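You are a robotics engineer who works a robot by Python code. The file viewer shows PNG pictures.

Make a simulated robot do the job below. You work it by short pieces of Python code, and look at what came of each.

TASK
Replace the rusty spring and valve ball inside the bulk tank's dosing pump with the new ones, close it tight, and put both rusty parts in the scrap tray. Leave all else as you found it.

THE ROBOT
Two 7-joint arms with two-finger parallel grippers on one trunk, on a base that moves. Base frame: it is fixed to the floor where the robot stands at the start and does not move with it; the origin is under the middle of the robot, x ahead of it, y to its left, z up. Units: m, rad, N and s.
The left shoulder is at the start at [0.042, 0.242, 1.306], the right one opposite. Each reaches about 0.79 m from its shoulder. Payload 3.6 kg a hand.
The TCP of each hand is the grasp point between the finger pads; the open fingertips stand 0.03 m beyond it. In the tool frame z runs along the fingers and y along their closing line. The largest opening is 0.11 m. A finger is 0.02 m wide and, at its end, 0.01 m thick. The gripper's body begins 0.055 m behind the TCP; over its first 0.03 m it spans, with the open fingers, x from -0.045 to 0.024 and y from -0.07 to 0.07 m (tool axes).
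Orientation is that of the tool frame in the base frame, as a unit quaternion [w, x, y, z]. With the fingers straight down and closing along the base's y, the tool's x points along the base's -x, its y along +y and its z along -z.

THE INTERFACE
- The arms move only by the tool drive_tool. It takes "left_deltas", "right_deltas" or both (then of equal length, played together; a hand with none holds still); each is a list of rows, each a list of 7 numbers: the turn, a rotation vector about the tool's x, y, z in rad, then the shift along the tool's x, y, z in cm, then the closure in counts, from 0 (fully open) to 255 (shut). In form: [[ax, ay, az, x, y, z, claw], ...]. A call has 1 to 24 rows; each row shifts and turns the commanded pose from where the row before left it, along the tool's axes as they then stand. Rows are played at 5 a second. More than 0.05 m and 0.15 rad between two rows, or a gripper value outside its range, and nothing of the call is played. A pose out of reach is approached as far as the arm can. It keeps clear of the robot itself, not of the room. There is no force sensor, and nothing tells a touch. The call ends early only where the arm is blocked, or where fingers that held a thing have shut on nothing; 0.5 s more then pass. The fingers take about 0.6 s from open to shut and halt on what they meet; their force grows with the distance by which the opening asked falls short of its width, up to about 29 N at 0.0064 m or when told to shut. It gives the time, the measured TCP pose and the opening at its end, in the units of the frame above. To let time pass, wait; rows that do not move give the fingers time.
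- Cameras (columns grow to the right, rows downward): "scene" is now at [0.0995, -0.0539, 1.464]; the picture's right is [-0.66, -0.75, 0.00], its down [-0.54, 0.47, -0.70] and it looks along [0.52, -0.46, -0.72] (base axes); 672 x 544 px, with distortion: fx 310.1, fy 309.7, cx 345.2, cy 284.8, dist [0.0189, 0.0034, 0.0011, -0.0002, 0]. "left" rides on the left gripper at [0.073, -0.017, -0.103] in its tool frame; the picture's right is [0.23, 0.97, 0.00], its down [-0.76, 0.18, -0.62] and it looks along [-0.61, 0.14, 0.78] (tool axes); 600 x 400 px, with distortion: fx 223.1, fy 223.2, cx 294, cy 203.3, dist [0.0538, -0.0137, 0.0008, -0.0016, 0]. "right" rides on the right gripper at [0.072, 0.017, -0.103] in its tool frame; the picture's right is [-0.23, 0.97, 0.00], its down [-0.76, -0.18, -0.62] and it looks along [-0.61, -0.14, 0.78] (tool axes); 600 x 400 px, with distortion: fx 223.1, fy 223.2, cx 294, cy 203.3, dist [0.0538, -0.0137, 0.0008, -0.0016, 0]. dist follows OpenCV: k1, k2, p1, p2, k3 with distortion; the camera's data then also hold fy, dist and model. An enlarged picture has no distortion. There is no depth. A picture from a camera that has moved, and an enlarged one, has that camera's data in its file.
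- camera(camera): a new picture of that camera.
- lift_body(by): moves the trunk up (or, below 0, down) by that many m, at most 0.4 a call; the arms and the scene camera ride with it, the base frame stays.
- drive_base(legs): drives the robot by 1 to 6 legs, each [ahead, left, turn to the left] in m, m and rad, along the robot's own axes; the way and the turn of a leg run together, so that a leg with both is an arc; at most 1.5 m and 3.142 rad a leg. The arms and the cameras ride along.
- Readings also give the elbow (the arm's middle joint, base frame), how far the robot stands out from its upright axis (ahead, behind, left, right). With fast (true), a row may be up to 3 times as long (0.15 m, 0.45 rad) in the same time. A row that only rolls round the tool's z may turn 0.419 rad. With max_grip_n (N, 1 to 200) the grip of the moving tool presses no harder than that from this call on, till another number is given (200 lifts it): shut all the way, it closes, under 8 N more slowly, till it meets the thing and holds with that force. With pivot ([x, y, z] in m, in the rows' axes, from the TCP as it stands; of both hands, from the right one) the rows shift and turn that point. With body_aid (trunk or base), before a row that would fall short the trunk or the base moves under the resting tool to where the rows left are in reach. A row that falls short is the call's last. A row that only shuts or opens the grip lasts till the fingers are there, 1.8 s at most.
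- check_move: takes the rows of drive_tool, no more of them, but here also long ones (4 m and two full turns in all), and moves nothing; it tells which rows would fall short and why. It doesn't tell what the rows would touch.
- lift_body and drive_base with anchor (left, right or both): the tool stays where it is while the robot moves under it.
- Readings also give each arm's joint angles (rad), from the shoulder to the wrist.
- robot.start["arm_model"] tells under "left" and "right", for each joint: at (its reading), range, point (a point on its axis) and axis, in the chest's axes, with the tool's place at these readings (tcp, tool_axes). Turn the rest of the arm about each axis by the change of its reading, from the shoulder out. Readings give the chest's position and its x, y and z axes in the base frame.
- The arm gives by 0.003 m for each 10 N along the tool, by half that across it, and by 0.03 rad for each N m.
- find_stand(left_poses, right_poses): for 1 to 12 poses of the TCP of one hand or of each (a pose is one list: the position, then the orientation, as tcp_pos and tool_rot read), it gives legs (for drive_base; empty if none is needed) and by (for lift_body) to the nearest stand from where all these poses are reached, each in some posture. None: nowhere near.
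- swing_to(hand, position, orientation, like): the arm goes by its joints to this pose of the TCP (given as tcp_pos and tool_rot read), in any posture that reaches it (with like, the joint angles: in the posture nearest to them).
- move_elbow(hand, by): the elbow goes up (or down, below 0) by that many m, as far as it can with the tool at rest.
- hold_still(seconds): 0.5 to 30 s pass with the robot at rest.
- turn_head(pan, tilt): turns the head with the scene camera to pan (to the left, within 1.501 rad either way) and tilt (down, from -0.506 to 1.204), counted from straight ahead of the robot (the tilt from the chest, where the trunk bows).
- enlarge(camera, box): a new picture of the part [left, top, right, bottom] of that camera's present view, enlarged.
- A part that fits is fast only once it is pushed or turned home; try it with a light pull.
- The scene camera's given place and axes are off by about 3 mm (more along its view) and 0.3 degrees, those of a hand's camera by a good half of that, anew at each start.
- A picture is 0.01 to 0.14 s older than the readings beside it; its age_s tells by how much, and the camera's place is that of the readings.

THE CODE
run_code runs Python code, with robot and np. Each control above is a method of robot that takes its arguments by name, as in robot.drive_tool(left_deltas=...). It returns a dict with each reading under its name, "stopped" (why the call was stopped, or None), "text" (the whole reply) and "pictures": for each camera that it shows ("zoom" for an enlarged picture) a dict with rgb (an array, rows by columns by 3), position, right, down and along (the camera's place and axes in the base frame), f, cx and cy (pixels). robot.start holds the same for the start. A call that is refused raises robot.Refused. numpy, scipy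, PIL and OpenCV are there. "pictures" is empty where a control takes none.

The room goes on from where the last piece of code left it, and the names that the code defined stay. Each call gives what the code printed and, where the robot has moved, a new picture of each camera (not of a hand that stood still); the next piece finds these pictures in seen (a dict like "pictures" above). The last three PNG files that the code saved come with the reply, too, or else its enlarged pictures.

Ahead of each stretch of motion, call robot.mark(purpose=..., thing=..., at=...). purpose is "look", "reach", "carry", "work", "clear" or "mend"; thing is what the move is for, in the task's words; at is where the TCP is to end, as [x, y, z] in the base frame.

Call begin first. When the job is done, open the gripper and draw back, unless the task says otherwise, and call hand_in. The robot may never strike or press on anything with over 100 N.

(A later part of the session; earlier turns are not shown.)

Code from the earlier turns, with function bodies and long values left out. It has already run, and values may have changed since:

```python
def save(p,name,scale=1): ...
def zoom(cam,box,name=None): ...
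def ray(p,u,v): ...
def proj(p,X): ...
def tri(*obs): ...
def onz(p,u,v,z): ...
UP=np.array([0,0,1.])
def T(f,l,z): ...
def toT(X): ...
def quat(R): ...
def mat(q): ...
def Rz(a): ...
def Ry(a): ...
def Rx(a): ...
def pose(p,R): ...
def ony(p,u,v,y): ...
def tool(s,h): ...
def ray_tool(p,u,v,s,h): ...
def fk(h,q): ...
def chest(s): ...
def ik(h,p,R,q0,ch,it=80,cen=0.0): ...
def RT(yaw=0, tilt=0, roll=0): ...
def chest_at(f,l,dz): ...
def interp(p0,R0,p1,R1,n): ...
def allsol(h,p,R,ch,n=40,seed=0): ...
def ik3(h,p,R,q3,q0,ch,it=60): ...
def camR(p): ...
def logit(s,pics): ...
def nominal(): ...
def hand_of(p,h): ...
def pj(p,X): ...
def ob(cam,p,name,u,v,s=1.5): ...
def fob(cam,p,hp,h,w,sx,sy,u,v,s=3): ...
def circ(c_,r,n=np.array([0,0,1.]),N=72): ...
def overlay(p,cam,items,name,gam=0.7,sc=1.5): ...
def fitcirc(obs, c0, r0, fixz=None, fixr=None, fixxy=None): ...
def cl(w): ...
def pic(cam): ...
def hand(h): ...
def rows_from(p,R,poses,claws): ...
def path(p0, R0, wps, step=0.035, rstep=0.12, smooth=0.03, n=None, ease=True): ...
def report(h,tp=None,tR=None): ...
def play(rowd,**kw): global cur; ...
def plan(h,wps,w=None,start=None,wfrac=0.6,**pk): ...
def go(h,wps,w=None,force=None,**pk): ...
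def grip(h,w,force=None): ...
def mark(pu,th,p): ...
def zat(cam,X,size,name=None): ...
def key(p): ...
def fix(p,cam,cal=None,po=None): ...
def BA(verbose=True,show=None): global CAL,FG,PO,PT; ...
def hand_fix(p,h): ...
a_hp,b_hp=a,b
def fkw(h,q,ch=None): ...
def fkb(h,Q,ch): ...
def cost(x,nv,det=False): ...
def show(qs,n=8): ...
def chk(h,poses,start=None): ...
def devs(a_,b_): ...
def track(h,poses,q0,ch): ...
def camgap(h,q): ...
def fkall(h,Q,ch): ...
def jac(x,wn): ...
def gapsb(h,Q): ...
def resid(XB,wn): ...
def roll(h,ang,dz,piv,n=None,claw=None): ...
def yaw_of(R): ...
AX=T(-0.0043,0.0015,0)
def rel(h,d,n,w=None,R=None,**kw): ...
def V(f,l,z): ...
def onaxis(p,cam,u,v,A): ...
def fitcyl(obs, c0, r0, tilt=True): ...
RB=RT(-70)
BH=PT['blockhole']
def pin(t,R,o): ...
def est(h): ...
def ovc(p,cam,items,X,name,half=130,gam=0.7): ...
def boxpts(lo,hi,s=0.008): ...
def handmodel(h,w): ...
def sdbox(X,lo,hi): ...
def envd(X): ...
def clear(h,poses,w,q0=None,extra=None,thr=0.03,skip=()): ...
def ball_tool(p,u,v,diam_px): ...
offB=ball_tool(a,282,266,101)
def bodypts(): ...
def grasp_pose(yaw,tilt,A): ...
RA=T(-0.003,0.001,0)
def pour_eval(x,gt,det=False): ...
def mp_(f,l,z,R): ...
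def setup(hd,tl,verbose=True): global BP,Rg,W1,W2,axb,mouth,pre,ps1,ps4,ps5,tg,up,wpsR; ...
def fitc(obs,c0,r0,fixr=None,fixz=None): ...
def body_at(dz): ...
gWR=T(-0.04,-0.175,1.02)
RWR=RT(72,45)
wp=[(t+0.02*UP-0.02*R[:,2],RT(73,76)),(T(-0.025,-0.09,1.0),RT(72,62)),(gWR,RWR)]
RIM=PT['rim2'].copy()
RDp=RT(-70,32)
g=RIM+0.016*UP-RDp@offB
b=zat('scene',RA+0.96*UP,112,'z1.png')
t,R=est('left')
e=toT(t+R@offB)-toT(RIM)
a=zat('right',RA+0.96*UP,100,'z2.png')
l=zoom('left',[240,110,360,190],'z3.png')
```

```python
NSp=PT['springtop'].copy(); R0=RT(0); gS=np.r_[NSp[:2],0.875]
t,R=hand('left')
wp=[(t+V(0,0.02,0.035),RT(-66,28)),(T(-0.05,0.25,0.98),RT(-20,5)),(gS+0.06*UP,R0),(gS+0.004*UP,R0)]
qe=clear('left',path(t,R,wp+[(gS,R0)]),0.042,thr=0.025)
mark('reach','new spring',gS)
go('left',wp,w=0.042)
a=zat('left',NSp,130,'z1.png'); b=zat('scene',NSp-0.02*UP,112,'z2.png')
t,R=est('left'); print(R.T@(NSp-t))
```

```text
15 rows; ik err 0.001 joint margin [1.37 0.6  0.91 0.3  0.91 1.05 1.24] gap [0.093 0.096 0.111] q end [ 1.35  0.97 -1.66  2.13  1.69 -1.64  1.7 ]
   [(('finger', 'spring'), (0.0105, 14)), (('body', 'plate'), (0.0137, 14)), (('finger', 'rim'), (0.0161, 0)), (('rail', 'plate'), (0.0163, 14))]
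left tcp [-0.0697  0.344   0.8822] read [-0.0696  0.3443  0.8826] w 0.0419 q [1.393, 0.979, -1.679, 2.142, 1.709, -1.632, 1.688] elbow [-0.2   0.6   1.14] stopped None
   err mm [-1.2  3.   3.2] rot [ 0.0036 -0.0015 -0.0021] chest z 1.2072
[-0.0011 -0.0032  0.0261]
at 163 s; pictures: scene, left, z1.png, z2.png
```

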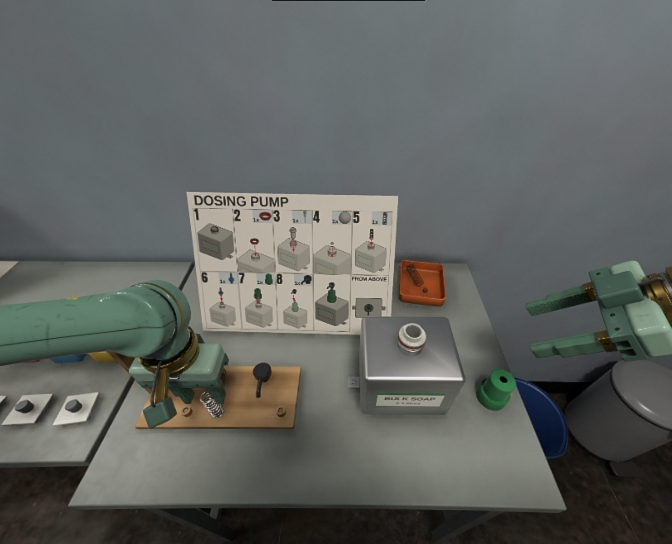

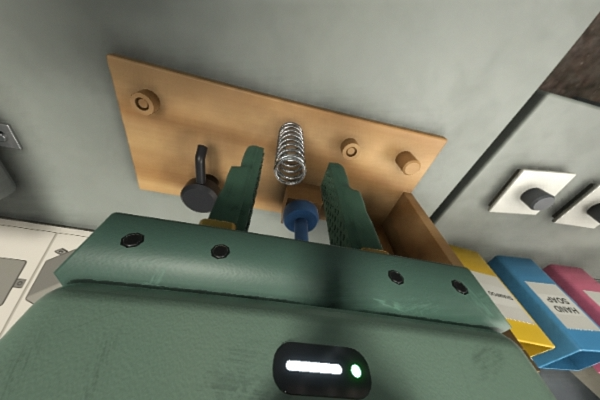

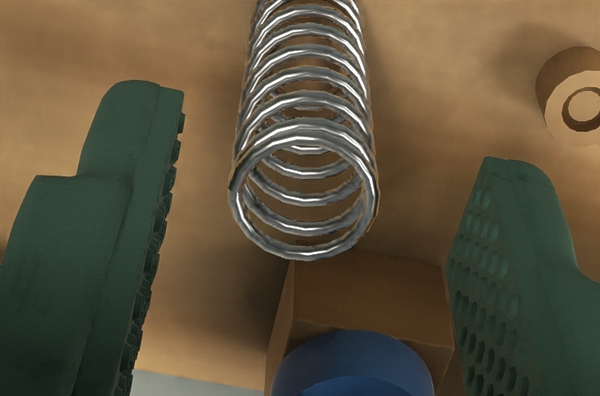

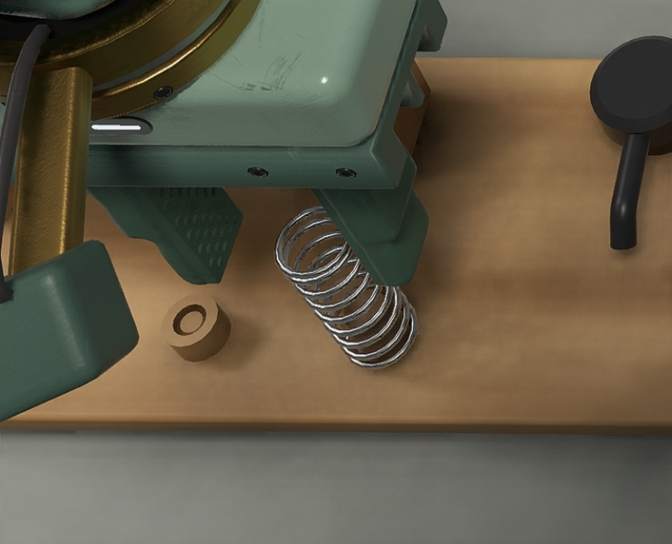

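```python
play({'left':rel('left',V(0.0008,-0.0026,-0.0083),2,w=0.034)}); t,R=est('left'); print(R.T@(NSp-t))
if np.abs((R.T@(NSp-t))[:2]).max()<0.002:
    grip('left',0,force=9); tN,RN=est('left')
    a0=zoom('left',[230,105,360,192],'z3.png')
    mark('carry','new spring',np.r_[RIM[:2],0.9885])
    play({'left':rel('left',V(0,0,0.036),4)}); report('left')
a=zoom('left',[230,105,360,192],'z1.png'); b=zat('scene',NSp-0.02*UP,112,'z2.png')
```

```text
[0.0004 0.0005 0.0177]
left tcp [-0.0689  0.3397  0.8743] read [-0.0678  0.3404  0.8744] w 0.0215 q [1.375, 0.96, -1.682, 2.122, 1.689, -1.62, 1.688] elbow [-0.19  0.59  1.14] stopped None
left tcp [-0.0705  0.3396  0.9117] read [-0.069   0.3421  0.9123] w 0.0215 q [1.464, 0.99, -1.665, 2.183, 1.808, -1.695, 1.728] elbow [-0.19  0.6   1.16] stopped None
at 166 s; pictures: scene, left, z3.png, z1.png, z2.png
```

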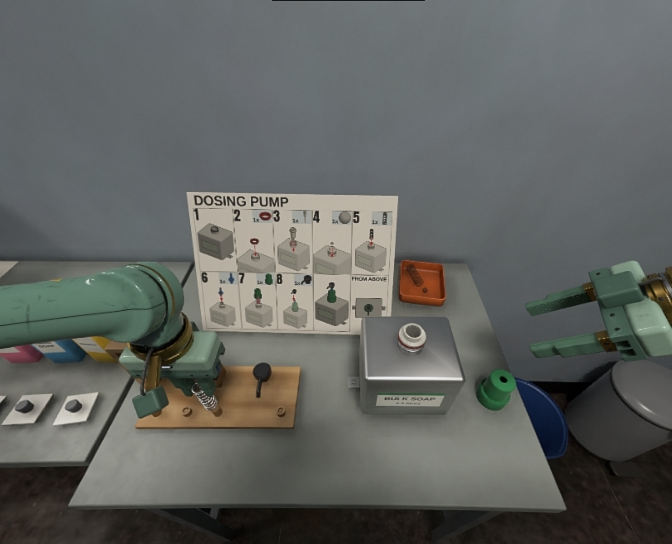

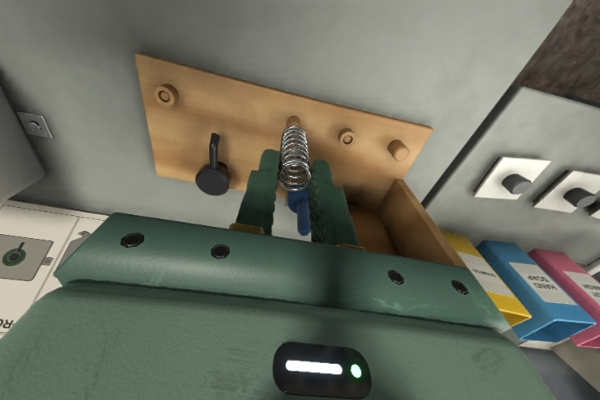

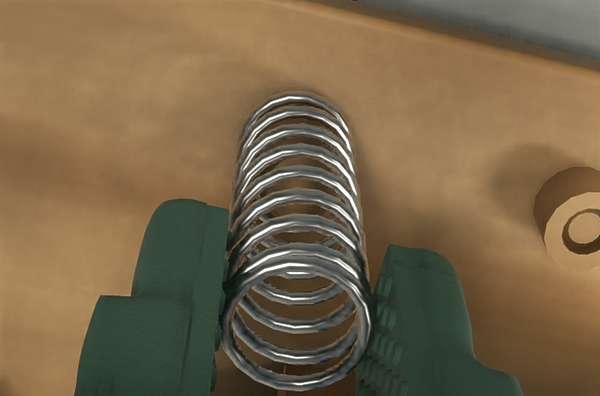

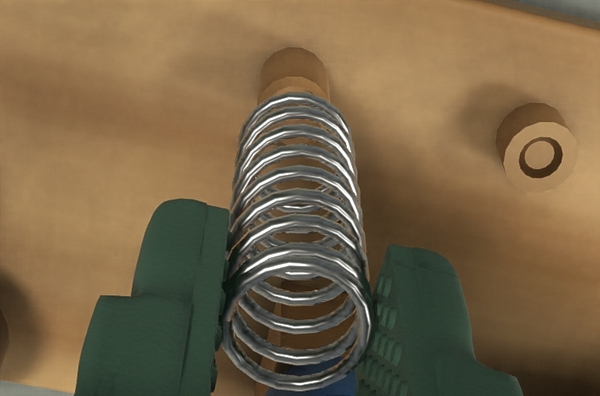

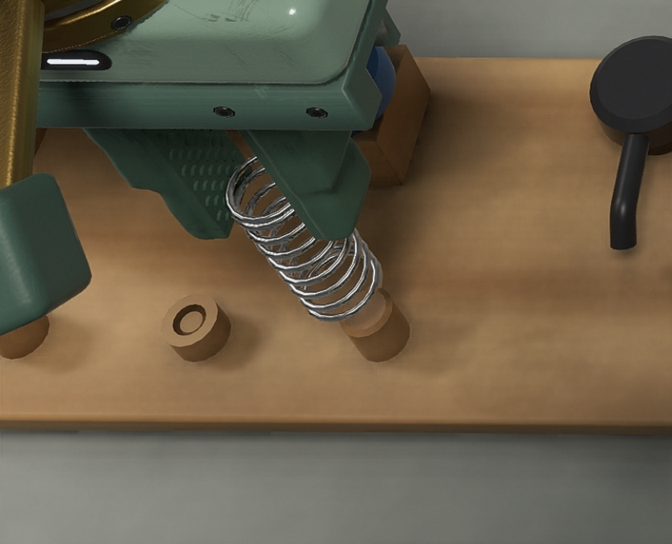

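```python
g=RIM+V(0.028,0.017,0.12)
go('left',[(T(-0.05,0.29,1.0),R0),(T(0.005,0.14,1.075),R0),(g,R0)],smooth=0.04)
a=zat('left',RIM,100,'z1.png'); b=zat('scene',RIM+0.04*UP,130,'z2.png'); r_=zat('right',RIM+0.03*UP,100,'z3.png')
```

```text
left tcp [0.0267 0.0165 1.0717] read [0.027  0.0183 1.0727] w 0.0215 q [1.857, -0.122, -1.59, 1.178, 2.367, -1.951, 1.929] elbow [-0.08  0.28  1.25] stopped None
   err mm [ 3.1 -2.  -2.9] rot [ 0.005   0.0037 -0.0027] chest z 1.2068
at 169 s; pictures: scene, left, z1.png, z2.png, z3.png
```

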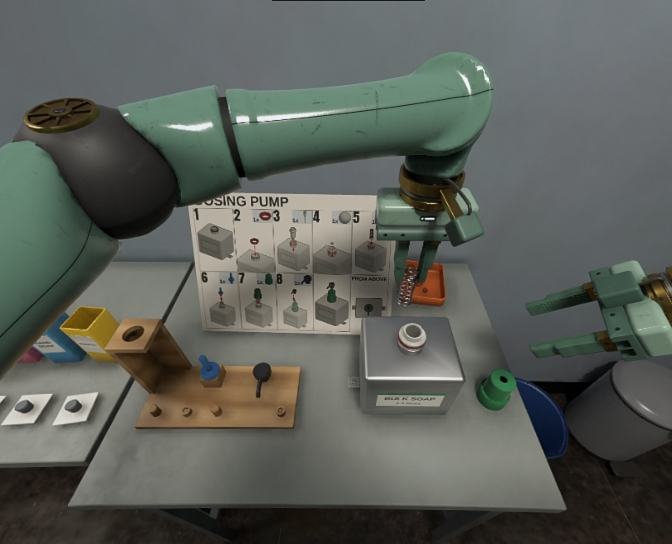

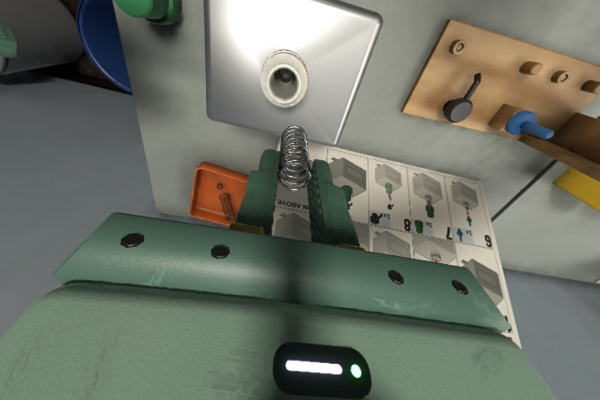

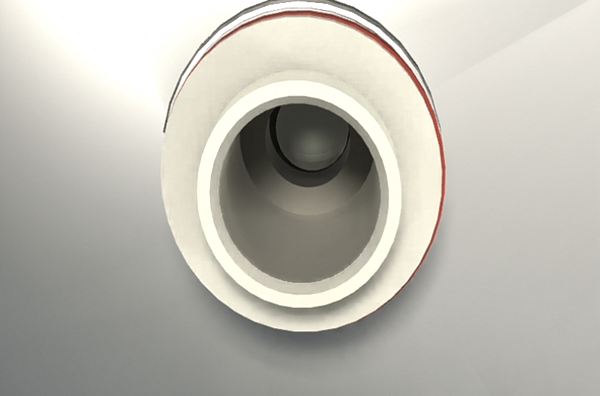

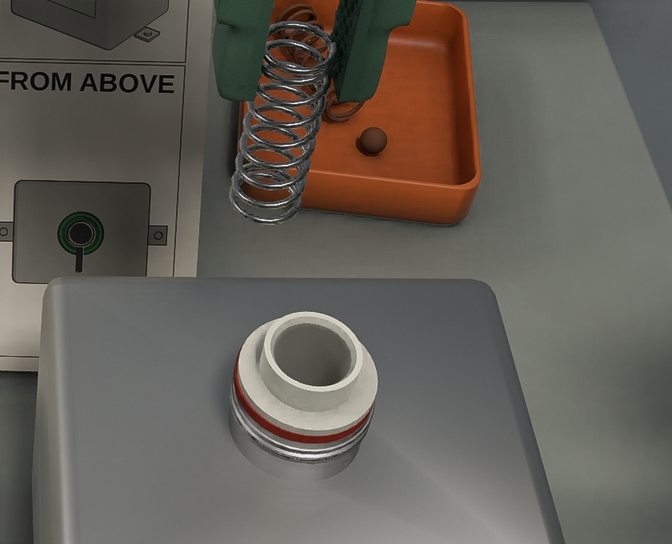

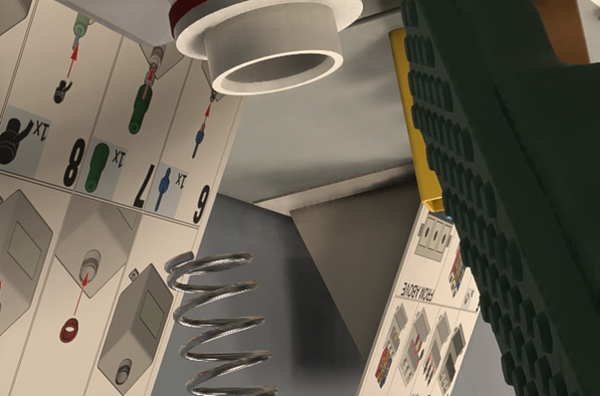

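```python
t,R=est('left')
X,e=tri((fix(b,'scene'),266,200),(fix(r_,'right'),209,263)); offS=R.T@(X-t); print(offS,e)
X2,e=tri((fix(b,'scene'),314,352),(fix(r_,'right'),278,73),(fix(a,'left'),299,194)); print(toT(X2),e)
offS=(offS+np.array([0.0004,0.0002,0.084]))/2
g=RIM+0.007*UP-R0@offS
go('left',[(g+0.012*UP,R0),(g,R0)],step=0.015,smooth=0.01)
t,R=est('left'); print(toT(t+R@offS)-toT(RIM))
a=zoom('left',[230,85,360,172],'z1.png'); b=zat('scene',RIM+0.02*UP,112,'z2.png'); r_=zat('right',RIM+0.01*UP,100,'z3.png')
```

```text
[ 0.0006 -0.0006  0.0805] [0.0002, 0.0002]
[-0.0045  0.0013  0.9555] [0.0002, 0.0001, 0.0002]
left tcp [-0.0053  0.0042  1.0452] read [-0.0053  0.0054  1.0445] w 0.0215 q [1.826, -0.12, -1.621, 1.316, 2.29, -1.859, 2.019] elbow [-0.08  0.29  1.24] stopped None
   err mm [-1.4  2.5  1.4] rot [-0.0047 -0.0068  0.0067] chest z 1.2068
[-0.0009  0.0027  0.008 ]
at 171 s; pictures: scene, left, z1.png, z2.png, z3.png
```

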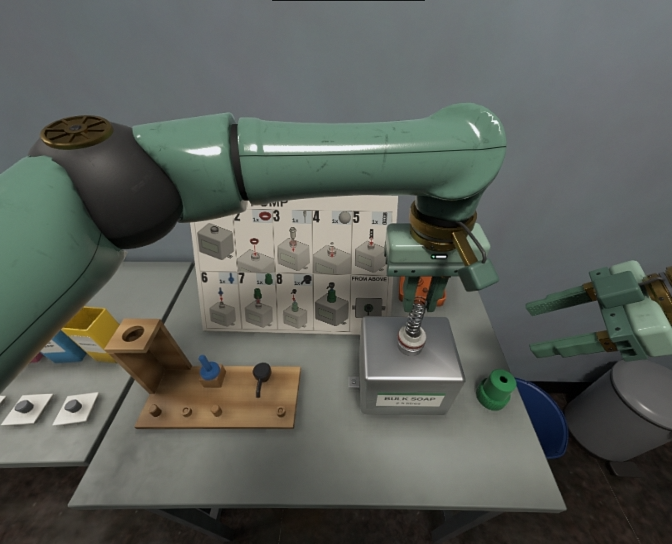

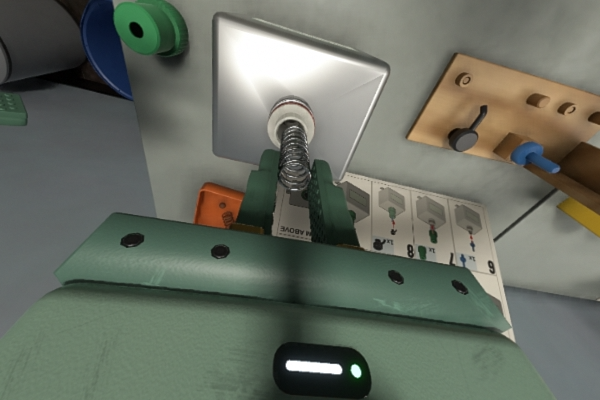

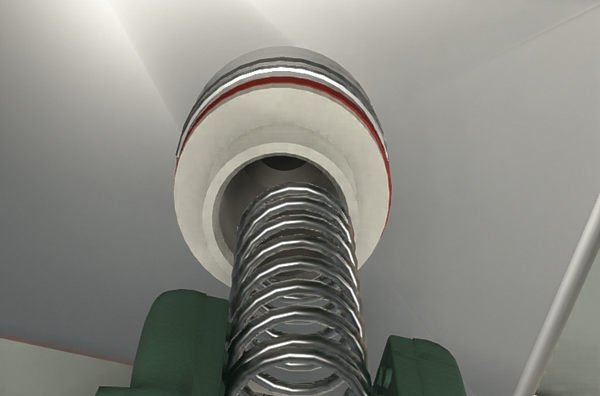

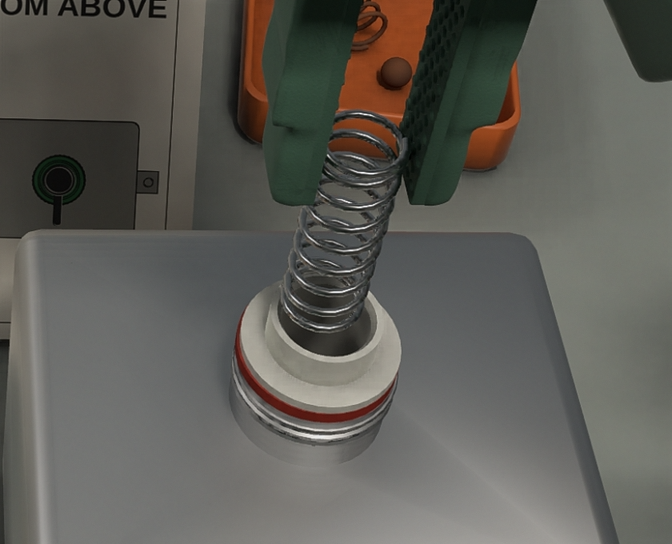

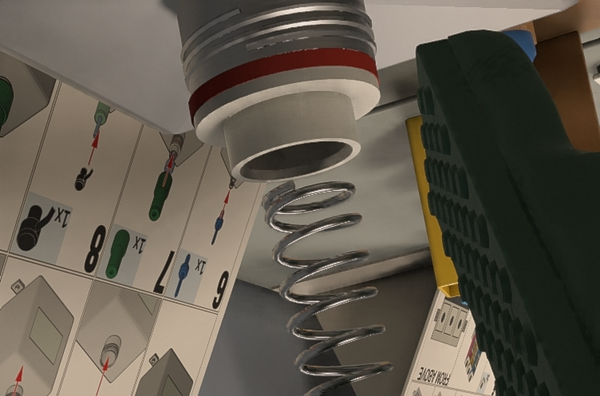

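```python
play({'left':rel('left',V(0.0006,-0.0024,-0.005),2)}); t,R=est('left'); e=toT(t+R@offS)-toT(RIM); print(e)
if np.linalg.norm(e[:2])<0.0015:
    play({'left':rel('left',V(-0.4*e[0],-0.4*e[1],-0.012),3)}); t,R=est('left'); e=toT(t+R@offS)-toT(RIM); print(e)
a=zoom('left',[230,105,360,192],'z1.png'); b=zat('scene',RIM+0.02*UP,112,'z2.png'); r_=zat('right',RIM+0.01*UP,100,'z3.png')
```

```text
[ 0.0005 -0.0005  0.0032]
[-0.0006 -0.0005 -0.0084]
at 172 s; pictures: scene, left, z1.png, z2.png, z3.png
```

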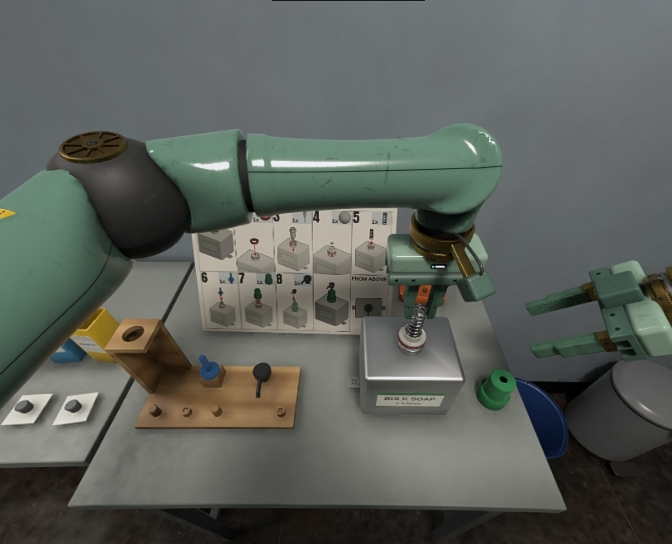

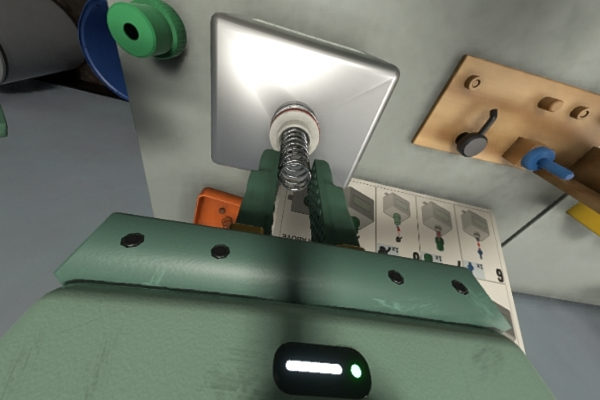

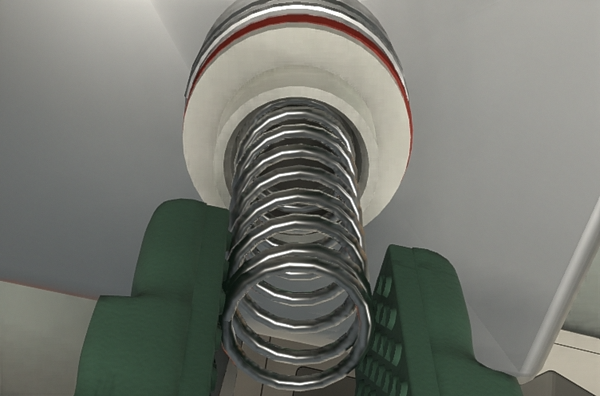

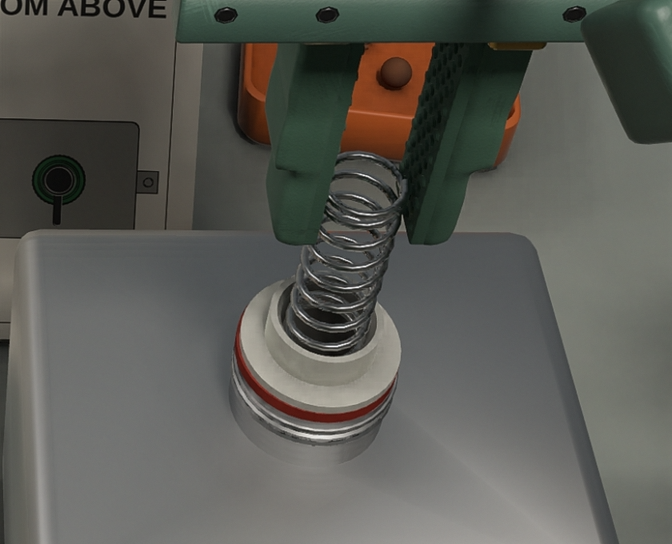

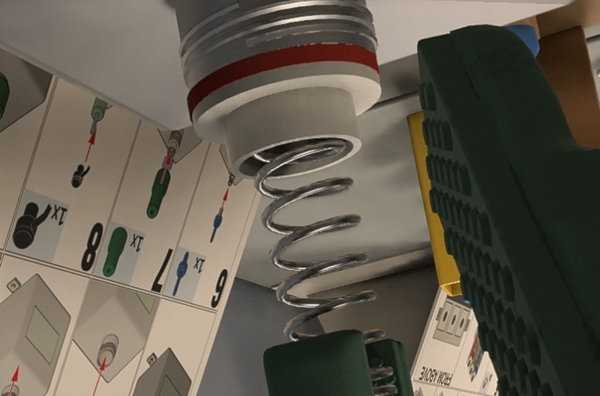

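```python
dz=0.9892-t[2]
play({'left':rel('left',V(0.0003,0.0003,dz+0.005),4)+rel('left',V(0,0,-0.005),1)}); report('left')
a0=zoom('left',[230,105,360,192])
t,R=hand('left')
mark('clear','new spring',t+0.04*UP)
grip('left',0.034)
gP=np.r_[BH[:2],0.8845]
wp=[(t+V(0,0.0,0.045),R0),(T(-0.005,0.25,1.0),RT(-55)),(gP+V(0,-0.005,0.075),RB),(gP+0.012*UP,RB)]
qe=clear('left',path(t,R,wp+[(gP,RB)],smooth=0.025),0.034,thr=0.025,skip=('spring',))
mark('reach','pump piston',gP)
go('left',wp,smooth=0.025)
a=zoom('left',[230,110,360,197],'z1.png'); b=zat('scene',BH+0.03*UP,112,'z2.png'); bs=zat('scene',RIM+0.01*UP,100,'z3.png'); rs=zat('right',RIM+0.01*UP,100)
```

```text
left tcp [-0.0042  0.0026  0.9893] read [-0.0035  0.0023  0.9892] w 0.0215 q [1.714, -0.129, -1.67, 1.304, 2.154, -1.773, 1.979] elbow [-0.08  0.29  1.21] stopped None
left tcp [-0.0028  0.003   0.9898] read [-0.0033  0.0034  0.989 ] w 0.0346 q [1.714, -0.129, -1.669, 1.3, 2.157, -1.775, 1.977] elbow [-0.08  0.29  1.21] stopped None
16 rows; ik err 0.001 joint margin [1.17 0.27 0.91 0.54 0.6  0.84 1.01] gap [0.06  0.09  0.108] q end [ 1.17  0.91 -1.31  1.89  1.79 -1.83  0.3 ]
   [(('finger', 'stem'), (0.0109, 14)), (('rail', 'bwall'), (0.018, 15)), (('rail', 'plate'), (0.018, 15)), (('finger', 'block'), (0.019, 15)), (('body', 'plate'), (0.0192, 15)), (('finger', 'rim'), (0.0207, 0)), (('body', 'bwall'), (0.0229, 15))]
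left tcp [-0.0012  0.3678  0.8954] read [-0.0017  0.3679  0.8949] w 0.0346 q [1.178, 0.913, -1.292, 1.89, 1.819, -1.861, 0.298] elbow [-0.19  0.58  1.11] stopped None
   err mm [ 2.3  1.8 -1.1] rot [ 0.0024 -0.0006 -0.0056] chest z 1.2075
at 178 s; pictures: scene, left, z1.png, z2.png, z3.png
```

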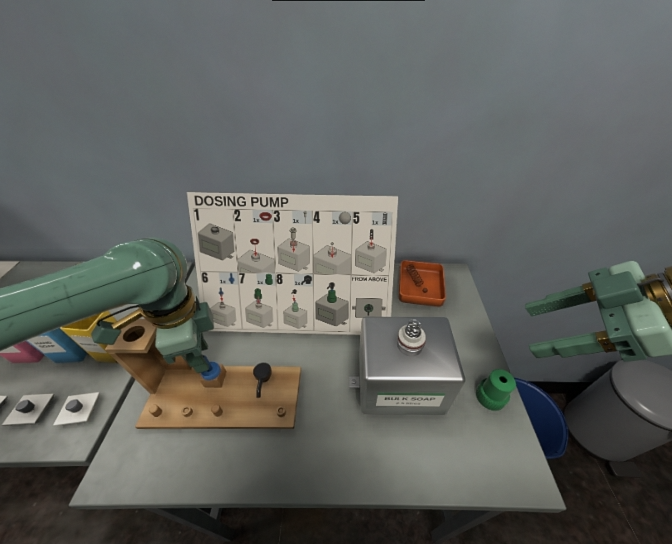

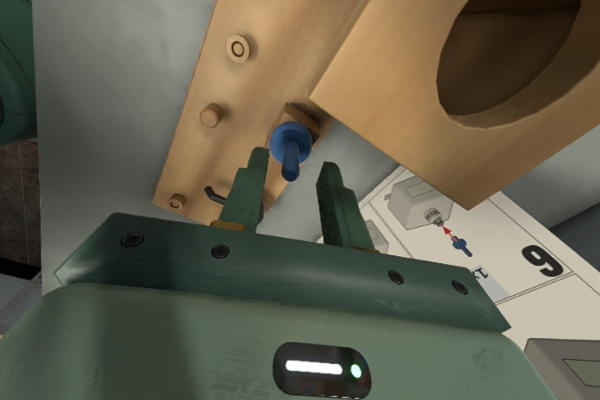

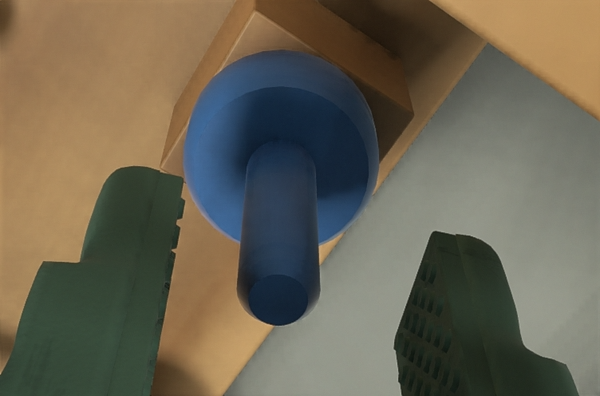

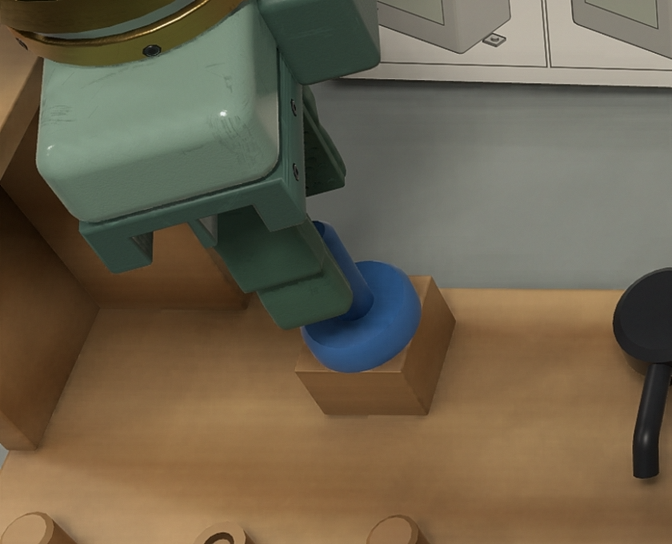

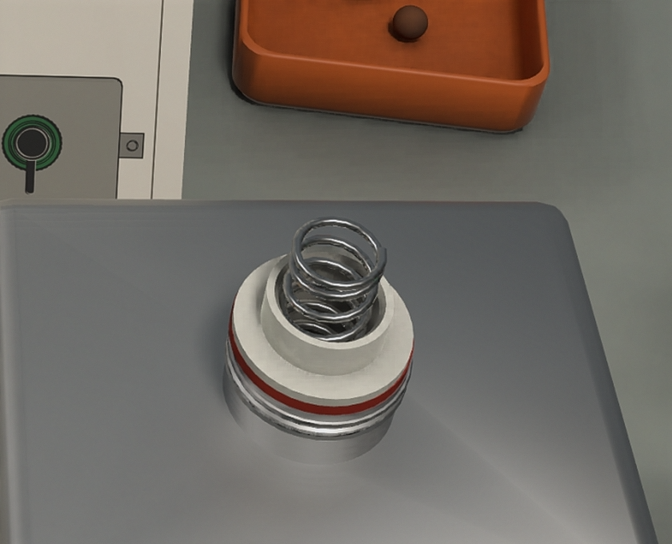

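```python
save(rs,'z3.png')
t,R=hand('left'); X=onz(fix(a,'left'),279,300,0.8755); d=X-t; print(R.T@d)
d[2]=0; d=0.85*d+V(0,0,0.8845-est('left')[0][2])
play({'left':rel('left',d,2,w=0.024)}); t,R=est('left'); print(R.T@(X-t))
a=zoom('left',[230,110,360,197])
if np.abs((R.T@(X-t))[:2]).max()<0.0018:
    grip('left',0,force=15); tP2,RP2=est('left')
    mark('carry','pump piston',np.r_[RIM[:2],1.034])
    play({'left':rel('left',V(0,0,0.034),4)}); report('left')
a=zoom('left',[230,110,360,197],'z1.png'); b=zat('scene',BH+0.03*UP,112,'z2.png')
```

```text
[-0.0011 -0.002   0.0199]
[0.0022 0.003  0.011 ]
at 179 s; pictures: scene, left, z3.png, z1.png, z2.png
```

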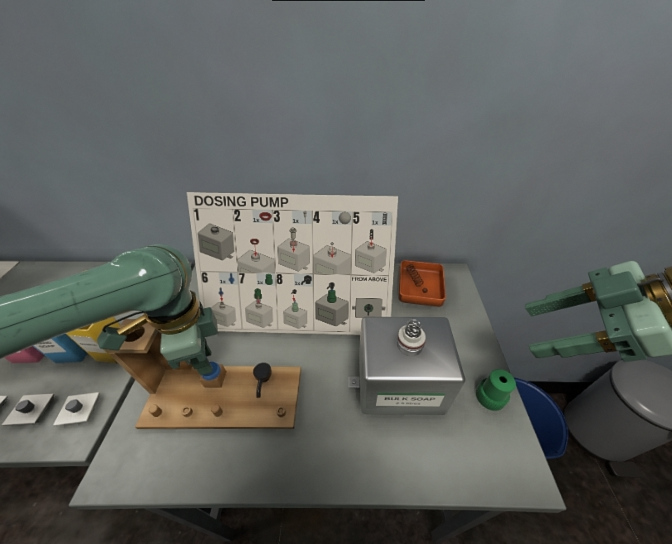

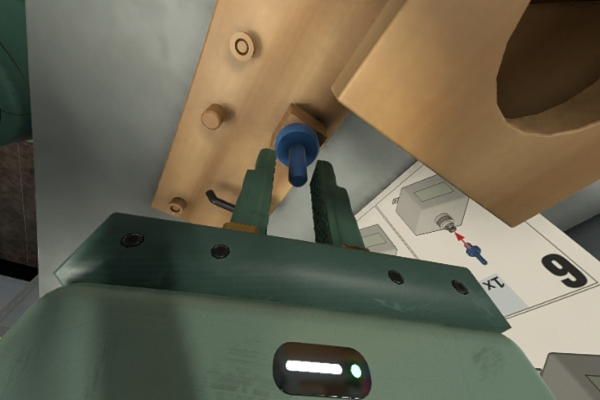

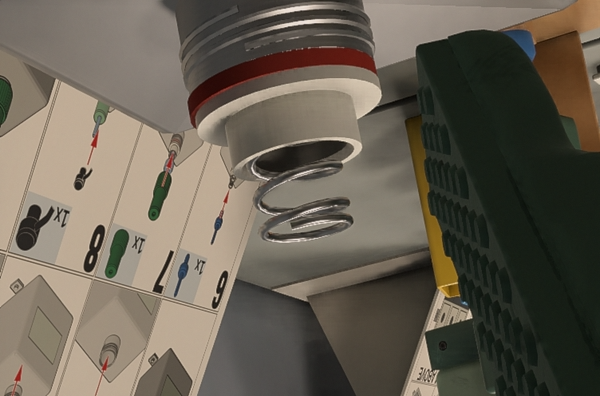

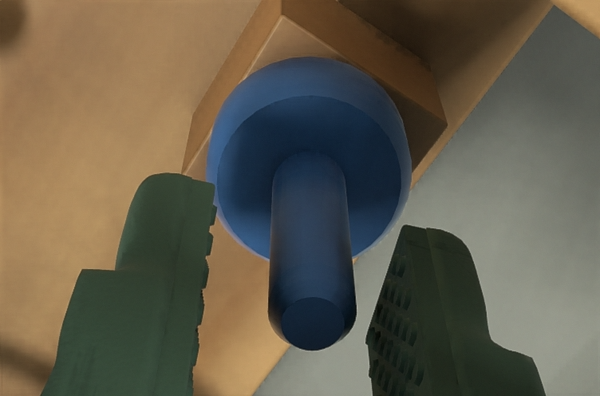

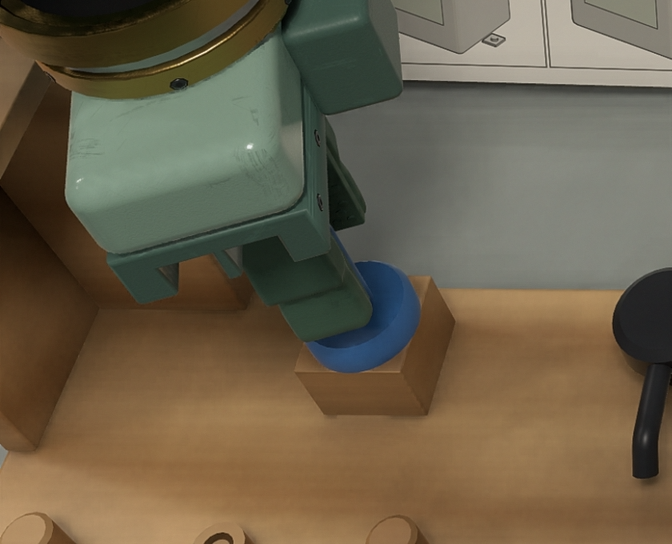

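```python
t,R=hand('left'); X=onz(fix(a,'left'),312,323,0.8755); d=R.T@(X-t); print(d)
play({'left':[[0,0,0,float(d[0]*80),float(d[1]*85),0,cl(0.021)],[0,0,0,0,0,0,cl(0.021)],[0,0,0,0,0,0,255]]},max_grip_n=15); report('left')
tP2,RP2=est('left'); a0=zoom('left',[230,110,360,197],'z3.png')
mark('carry','pump piston',np.r_[RIM[:2],1.035])
play({'left':rel('left',V(0,0,0.034),4)}); report('left')
a=zoom('left',[230,110,360,197],'z1.png'); b=zat('scene',BH+0.03*UP,112,'z2.png')
```

```text
[0.0016 0.002  0.0113]
left tcp [-0.0035  0.3652  0.8864] read [-0.003   0.3668  0.8861] w 0.0108 q [1.157, 0.909, -1.295, 1.888, 1.791, -1.841, 0.293] elbow [-0.2   0.58  1.1 ] stopped None
left tcp [-0.0043  0.3653  0.9207] read [-0.0056  0.3663  0.9201] w 0.0108 q [1.236, 0.929, -1.295, 1.932, 1.897, -1.915, 0.349] elbow [-0.19  0.59  1.12] stopped None
at 181 s; pictures: scene, left, z3.png, z1.png, z2.png
```

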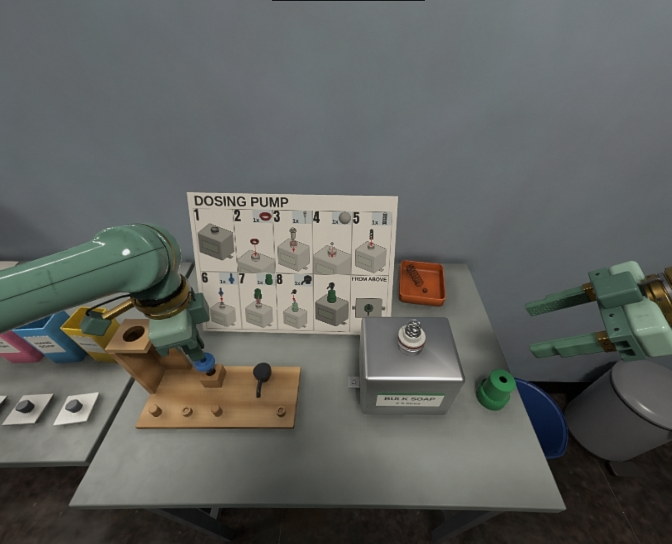

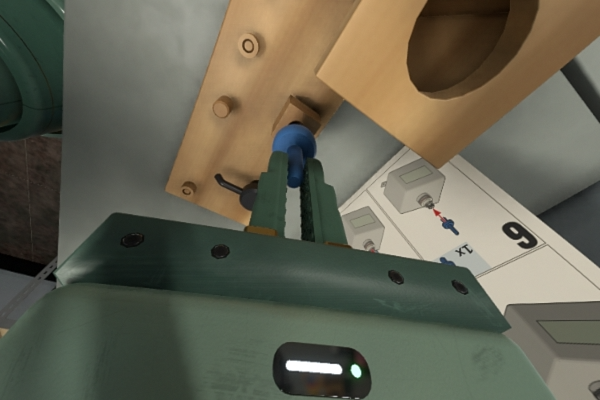

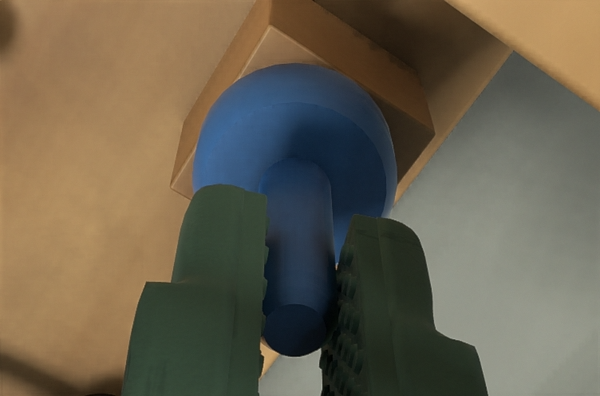

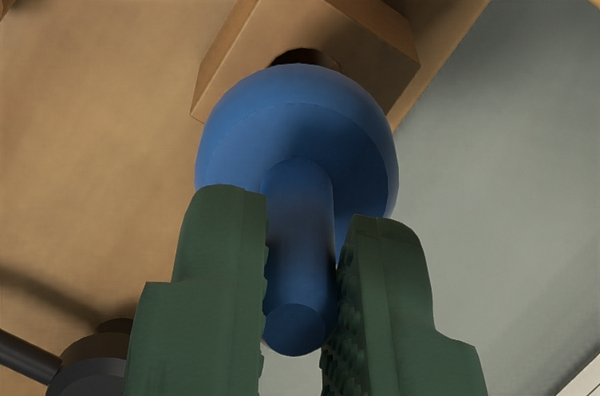

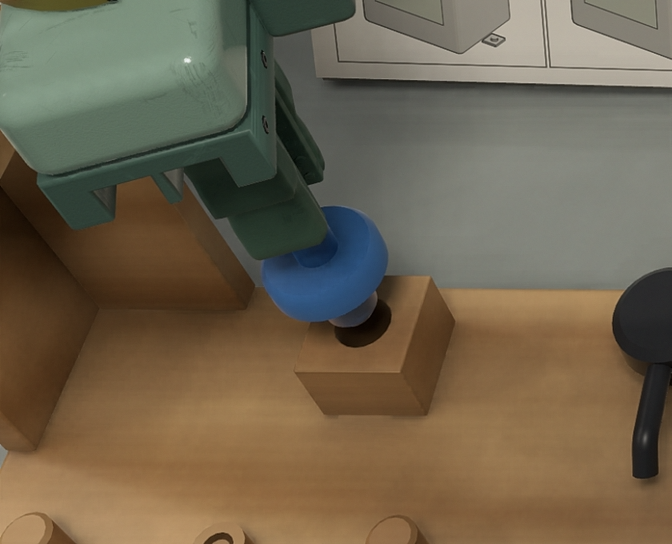

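```python
ST,e=tri((fix(bs,'scene'),340,252),(fix(rs,'right'),308,228)); print(toT(ST),e)
offP=np.array([0.0,0.0,0.0855]); g=ST+0.009*UP-R0@offP
t,R=hand('left')
go('left',[(t+V(0,-0.02,0.07),RT(-62)),(T(-0.004,0.15,1.085),RT(-20)),(g+0.022*UP,R0),(g,R0)],smooth=0.025)
t,R=est('left'); print(toT(t+R@offP)-toT(ST))
a=zoom('left',[230,85,360,172],'z1.png'); b=zat('scene',RIM+0.03*UP,100,'z2.png'); r_=zat('right',RIM+0.025*UP,100,'z3.png')
```

```text
[-0.004   0.0025  0.9717] [0.0004, 0.0004]
left tcp [-0.0024  0.0028  1.0666] read [-0.003   0.0042  1.0659] w 0.0108 q [1.894, -0.133, -1.637, 1.279, 2.374, -1.862, 1.993] elbow [-0.08  0.28  1.26] stopped None
   err mm [1.6 0.4 0.4] rot [-0.0023  0.0005  0.0042] chest z 1.207
[0.0013 0.0009 0.009 ]
at 184 s; pictures: scene, left, z1.png, z2.png, z3.png
```

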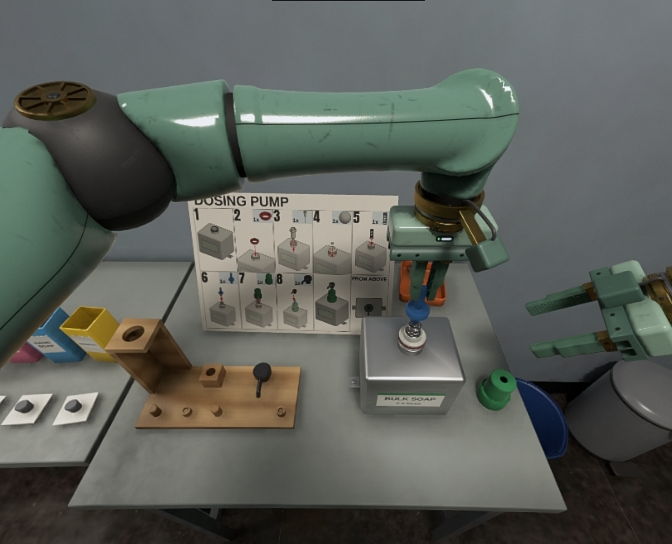

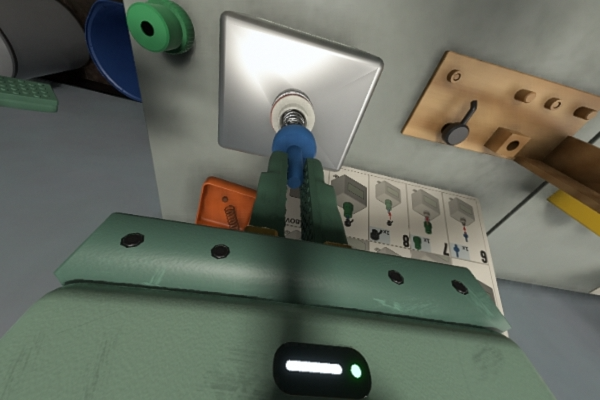

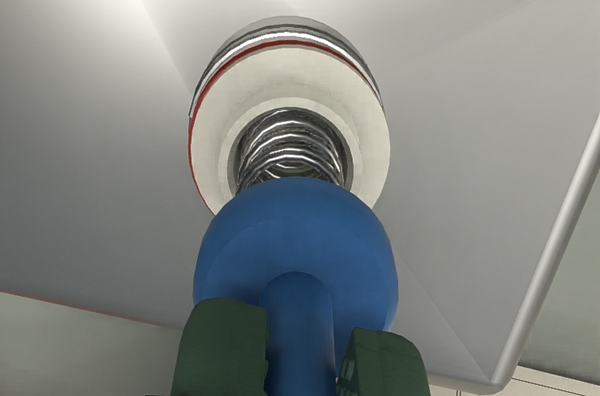

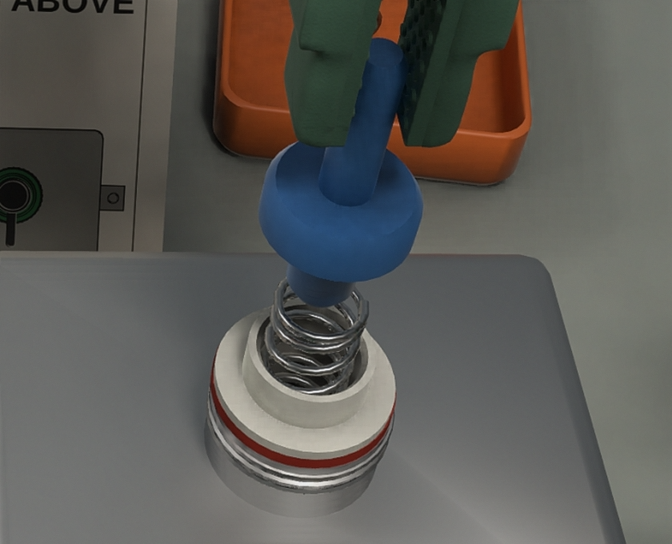

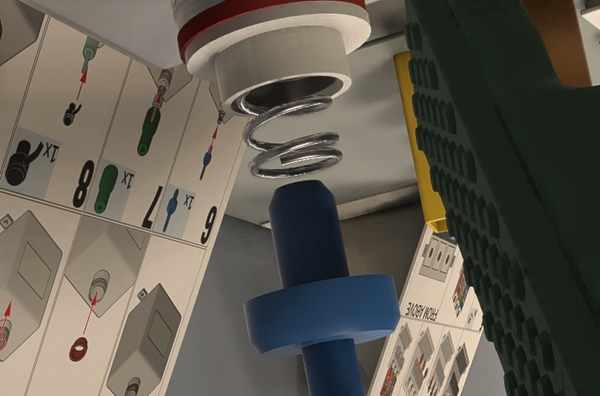

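```python
play({'left':rel('left',V(-0.001,-0.001,-0.006),2)+rel('left',V(0,0,-0.010),3)}); t,R=est('left'); print(toT(t+R@offP)-toT(ST))
a=zoom('left',[230,110,360,197],'z1.png'); b=zat('scene',RIM+0.03*UP,100,'z2.png'); r_=zat('right',RIM+0.025*UP,100,'z3.png')
```

```text
[ 0.0007 -0.0005 -0.0073]
at 186 s; pictures: scene, left, z1.png, z2.png, z3.png
```

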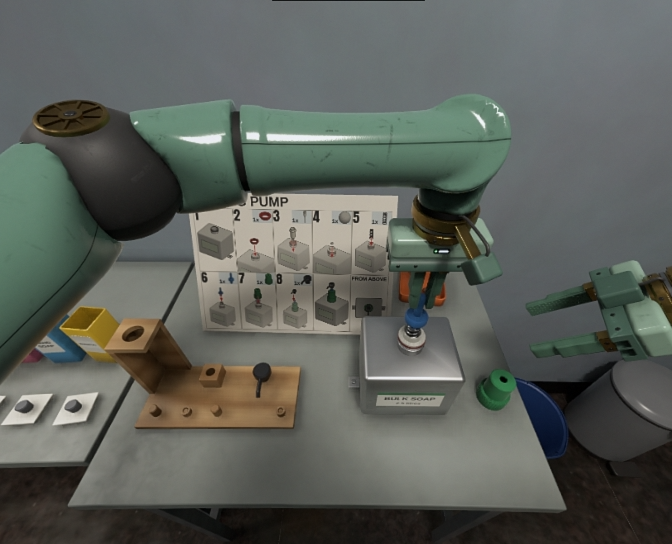

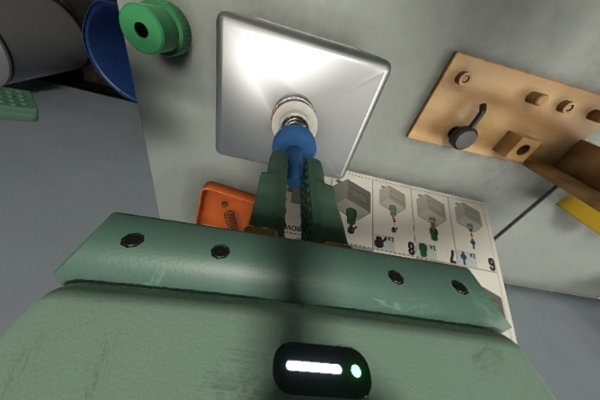

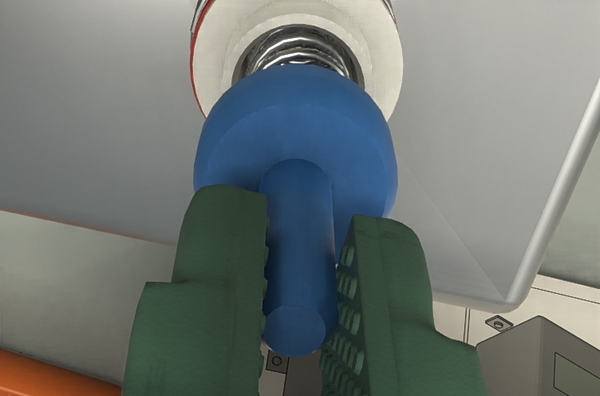

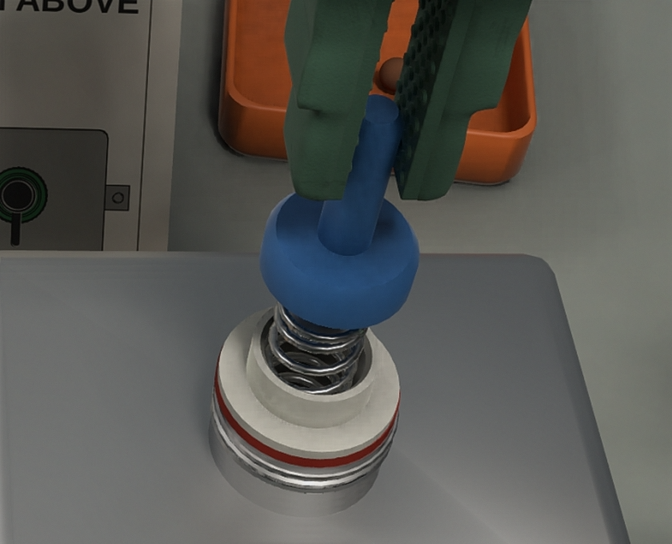

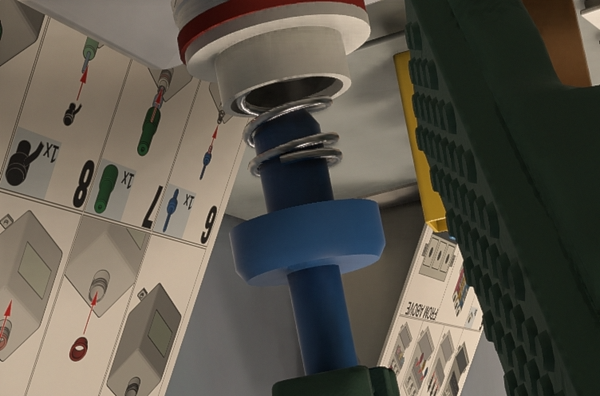

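```python
play({'left':rel('left',V(-0.0007,-0.0003,-0.0125),3)}); report('left')
r0=zat('right',RIM+0.025*UP,100)
t,R=hand('left')
mark('clear','pump piston',t+0.045*UP)
grip('left',0.03)
HT,e=tri((fix(a_hp,'left'),293,202),(fix(b_hp,'scene'),333,269)); print(toT(HT),e)
gH=np.r_[HT[:2],0.8315]
mark('reach','dosing pump head',gH)
go('left',[(t+V(0,0,0.05),R0),(T(-0.003,0.12,1.075),R0),(gH+0.10*UP,R0),(gH+0.012*UP,R0)],w=0.054,smooth=0.025)
a=zoom('left',[220,110,370,210],'z1.png'); b=zat('scene',AX+0.98*UP,100,'z2.png'); r_=zat('right',RIM+0.035*UP,110,'z3.png')
```

```text
left tcp [-0.0046  0.0009  1.0401] read [-0.0047  0.0032  1.0379] w 0.0108 q [1.84, -0.134, -1.662, 1.297, 2.299, -1.812, 1.984] elbow [-0.08  0.28  1.24] stopped None
left tcp [-0.0037  0.0022  1.039 ] read [-0.0044  0.0023  1.0373] w 0.0299 q [1.838, -0.131, -1.663, 1.3, 2.297, -1.81, 1.984] elbow [-0.08  0.28  1.24] stopped None
[0.0026 0.2706 0.8173] [0.0005, 0.0005]
left tcp [-0.0006  0.2719  0.8423] read [0.0002 0.2721 0.8426] w 0.0531 q [1.379, 0.641, -1.703, 1.768, 1.702, -1.564, 1.644] elbow [-0.13  0.52  1.11] stopped None
   err mm [-3.2  1.4 -1.2] rot [ 0.0027 -0.0016  0.0019] chest z 1.2071
at 191 s; pictures: scene, left, z1.png, z2.png, z3.png
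```

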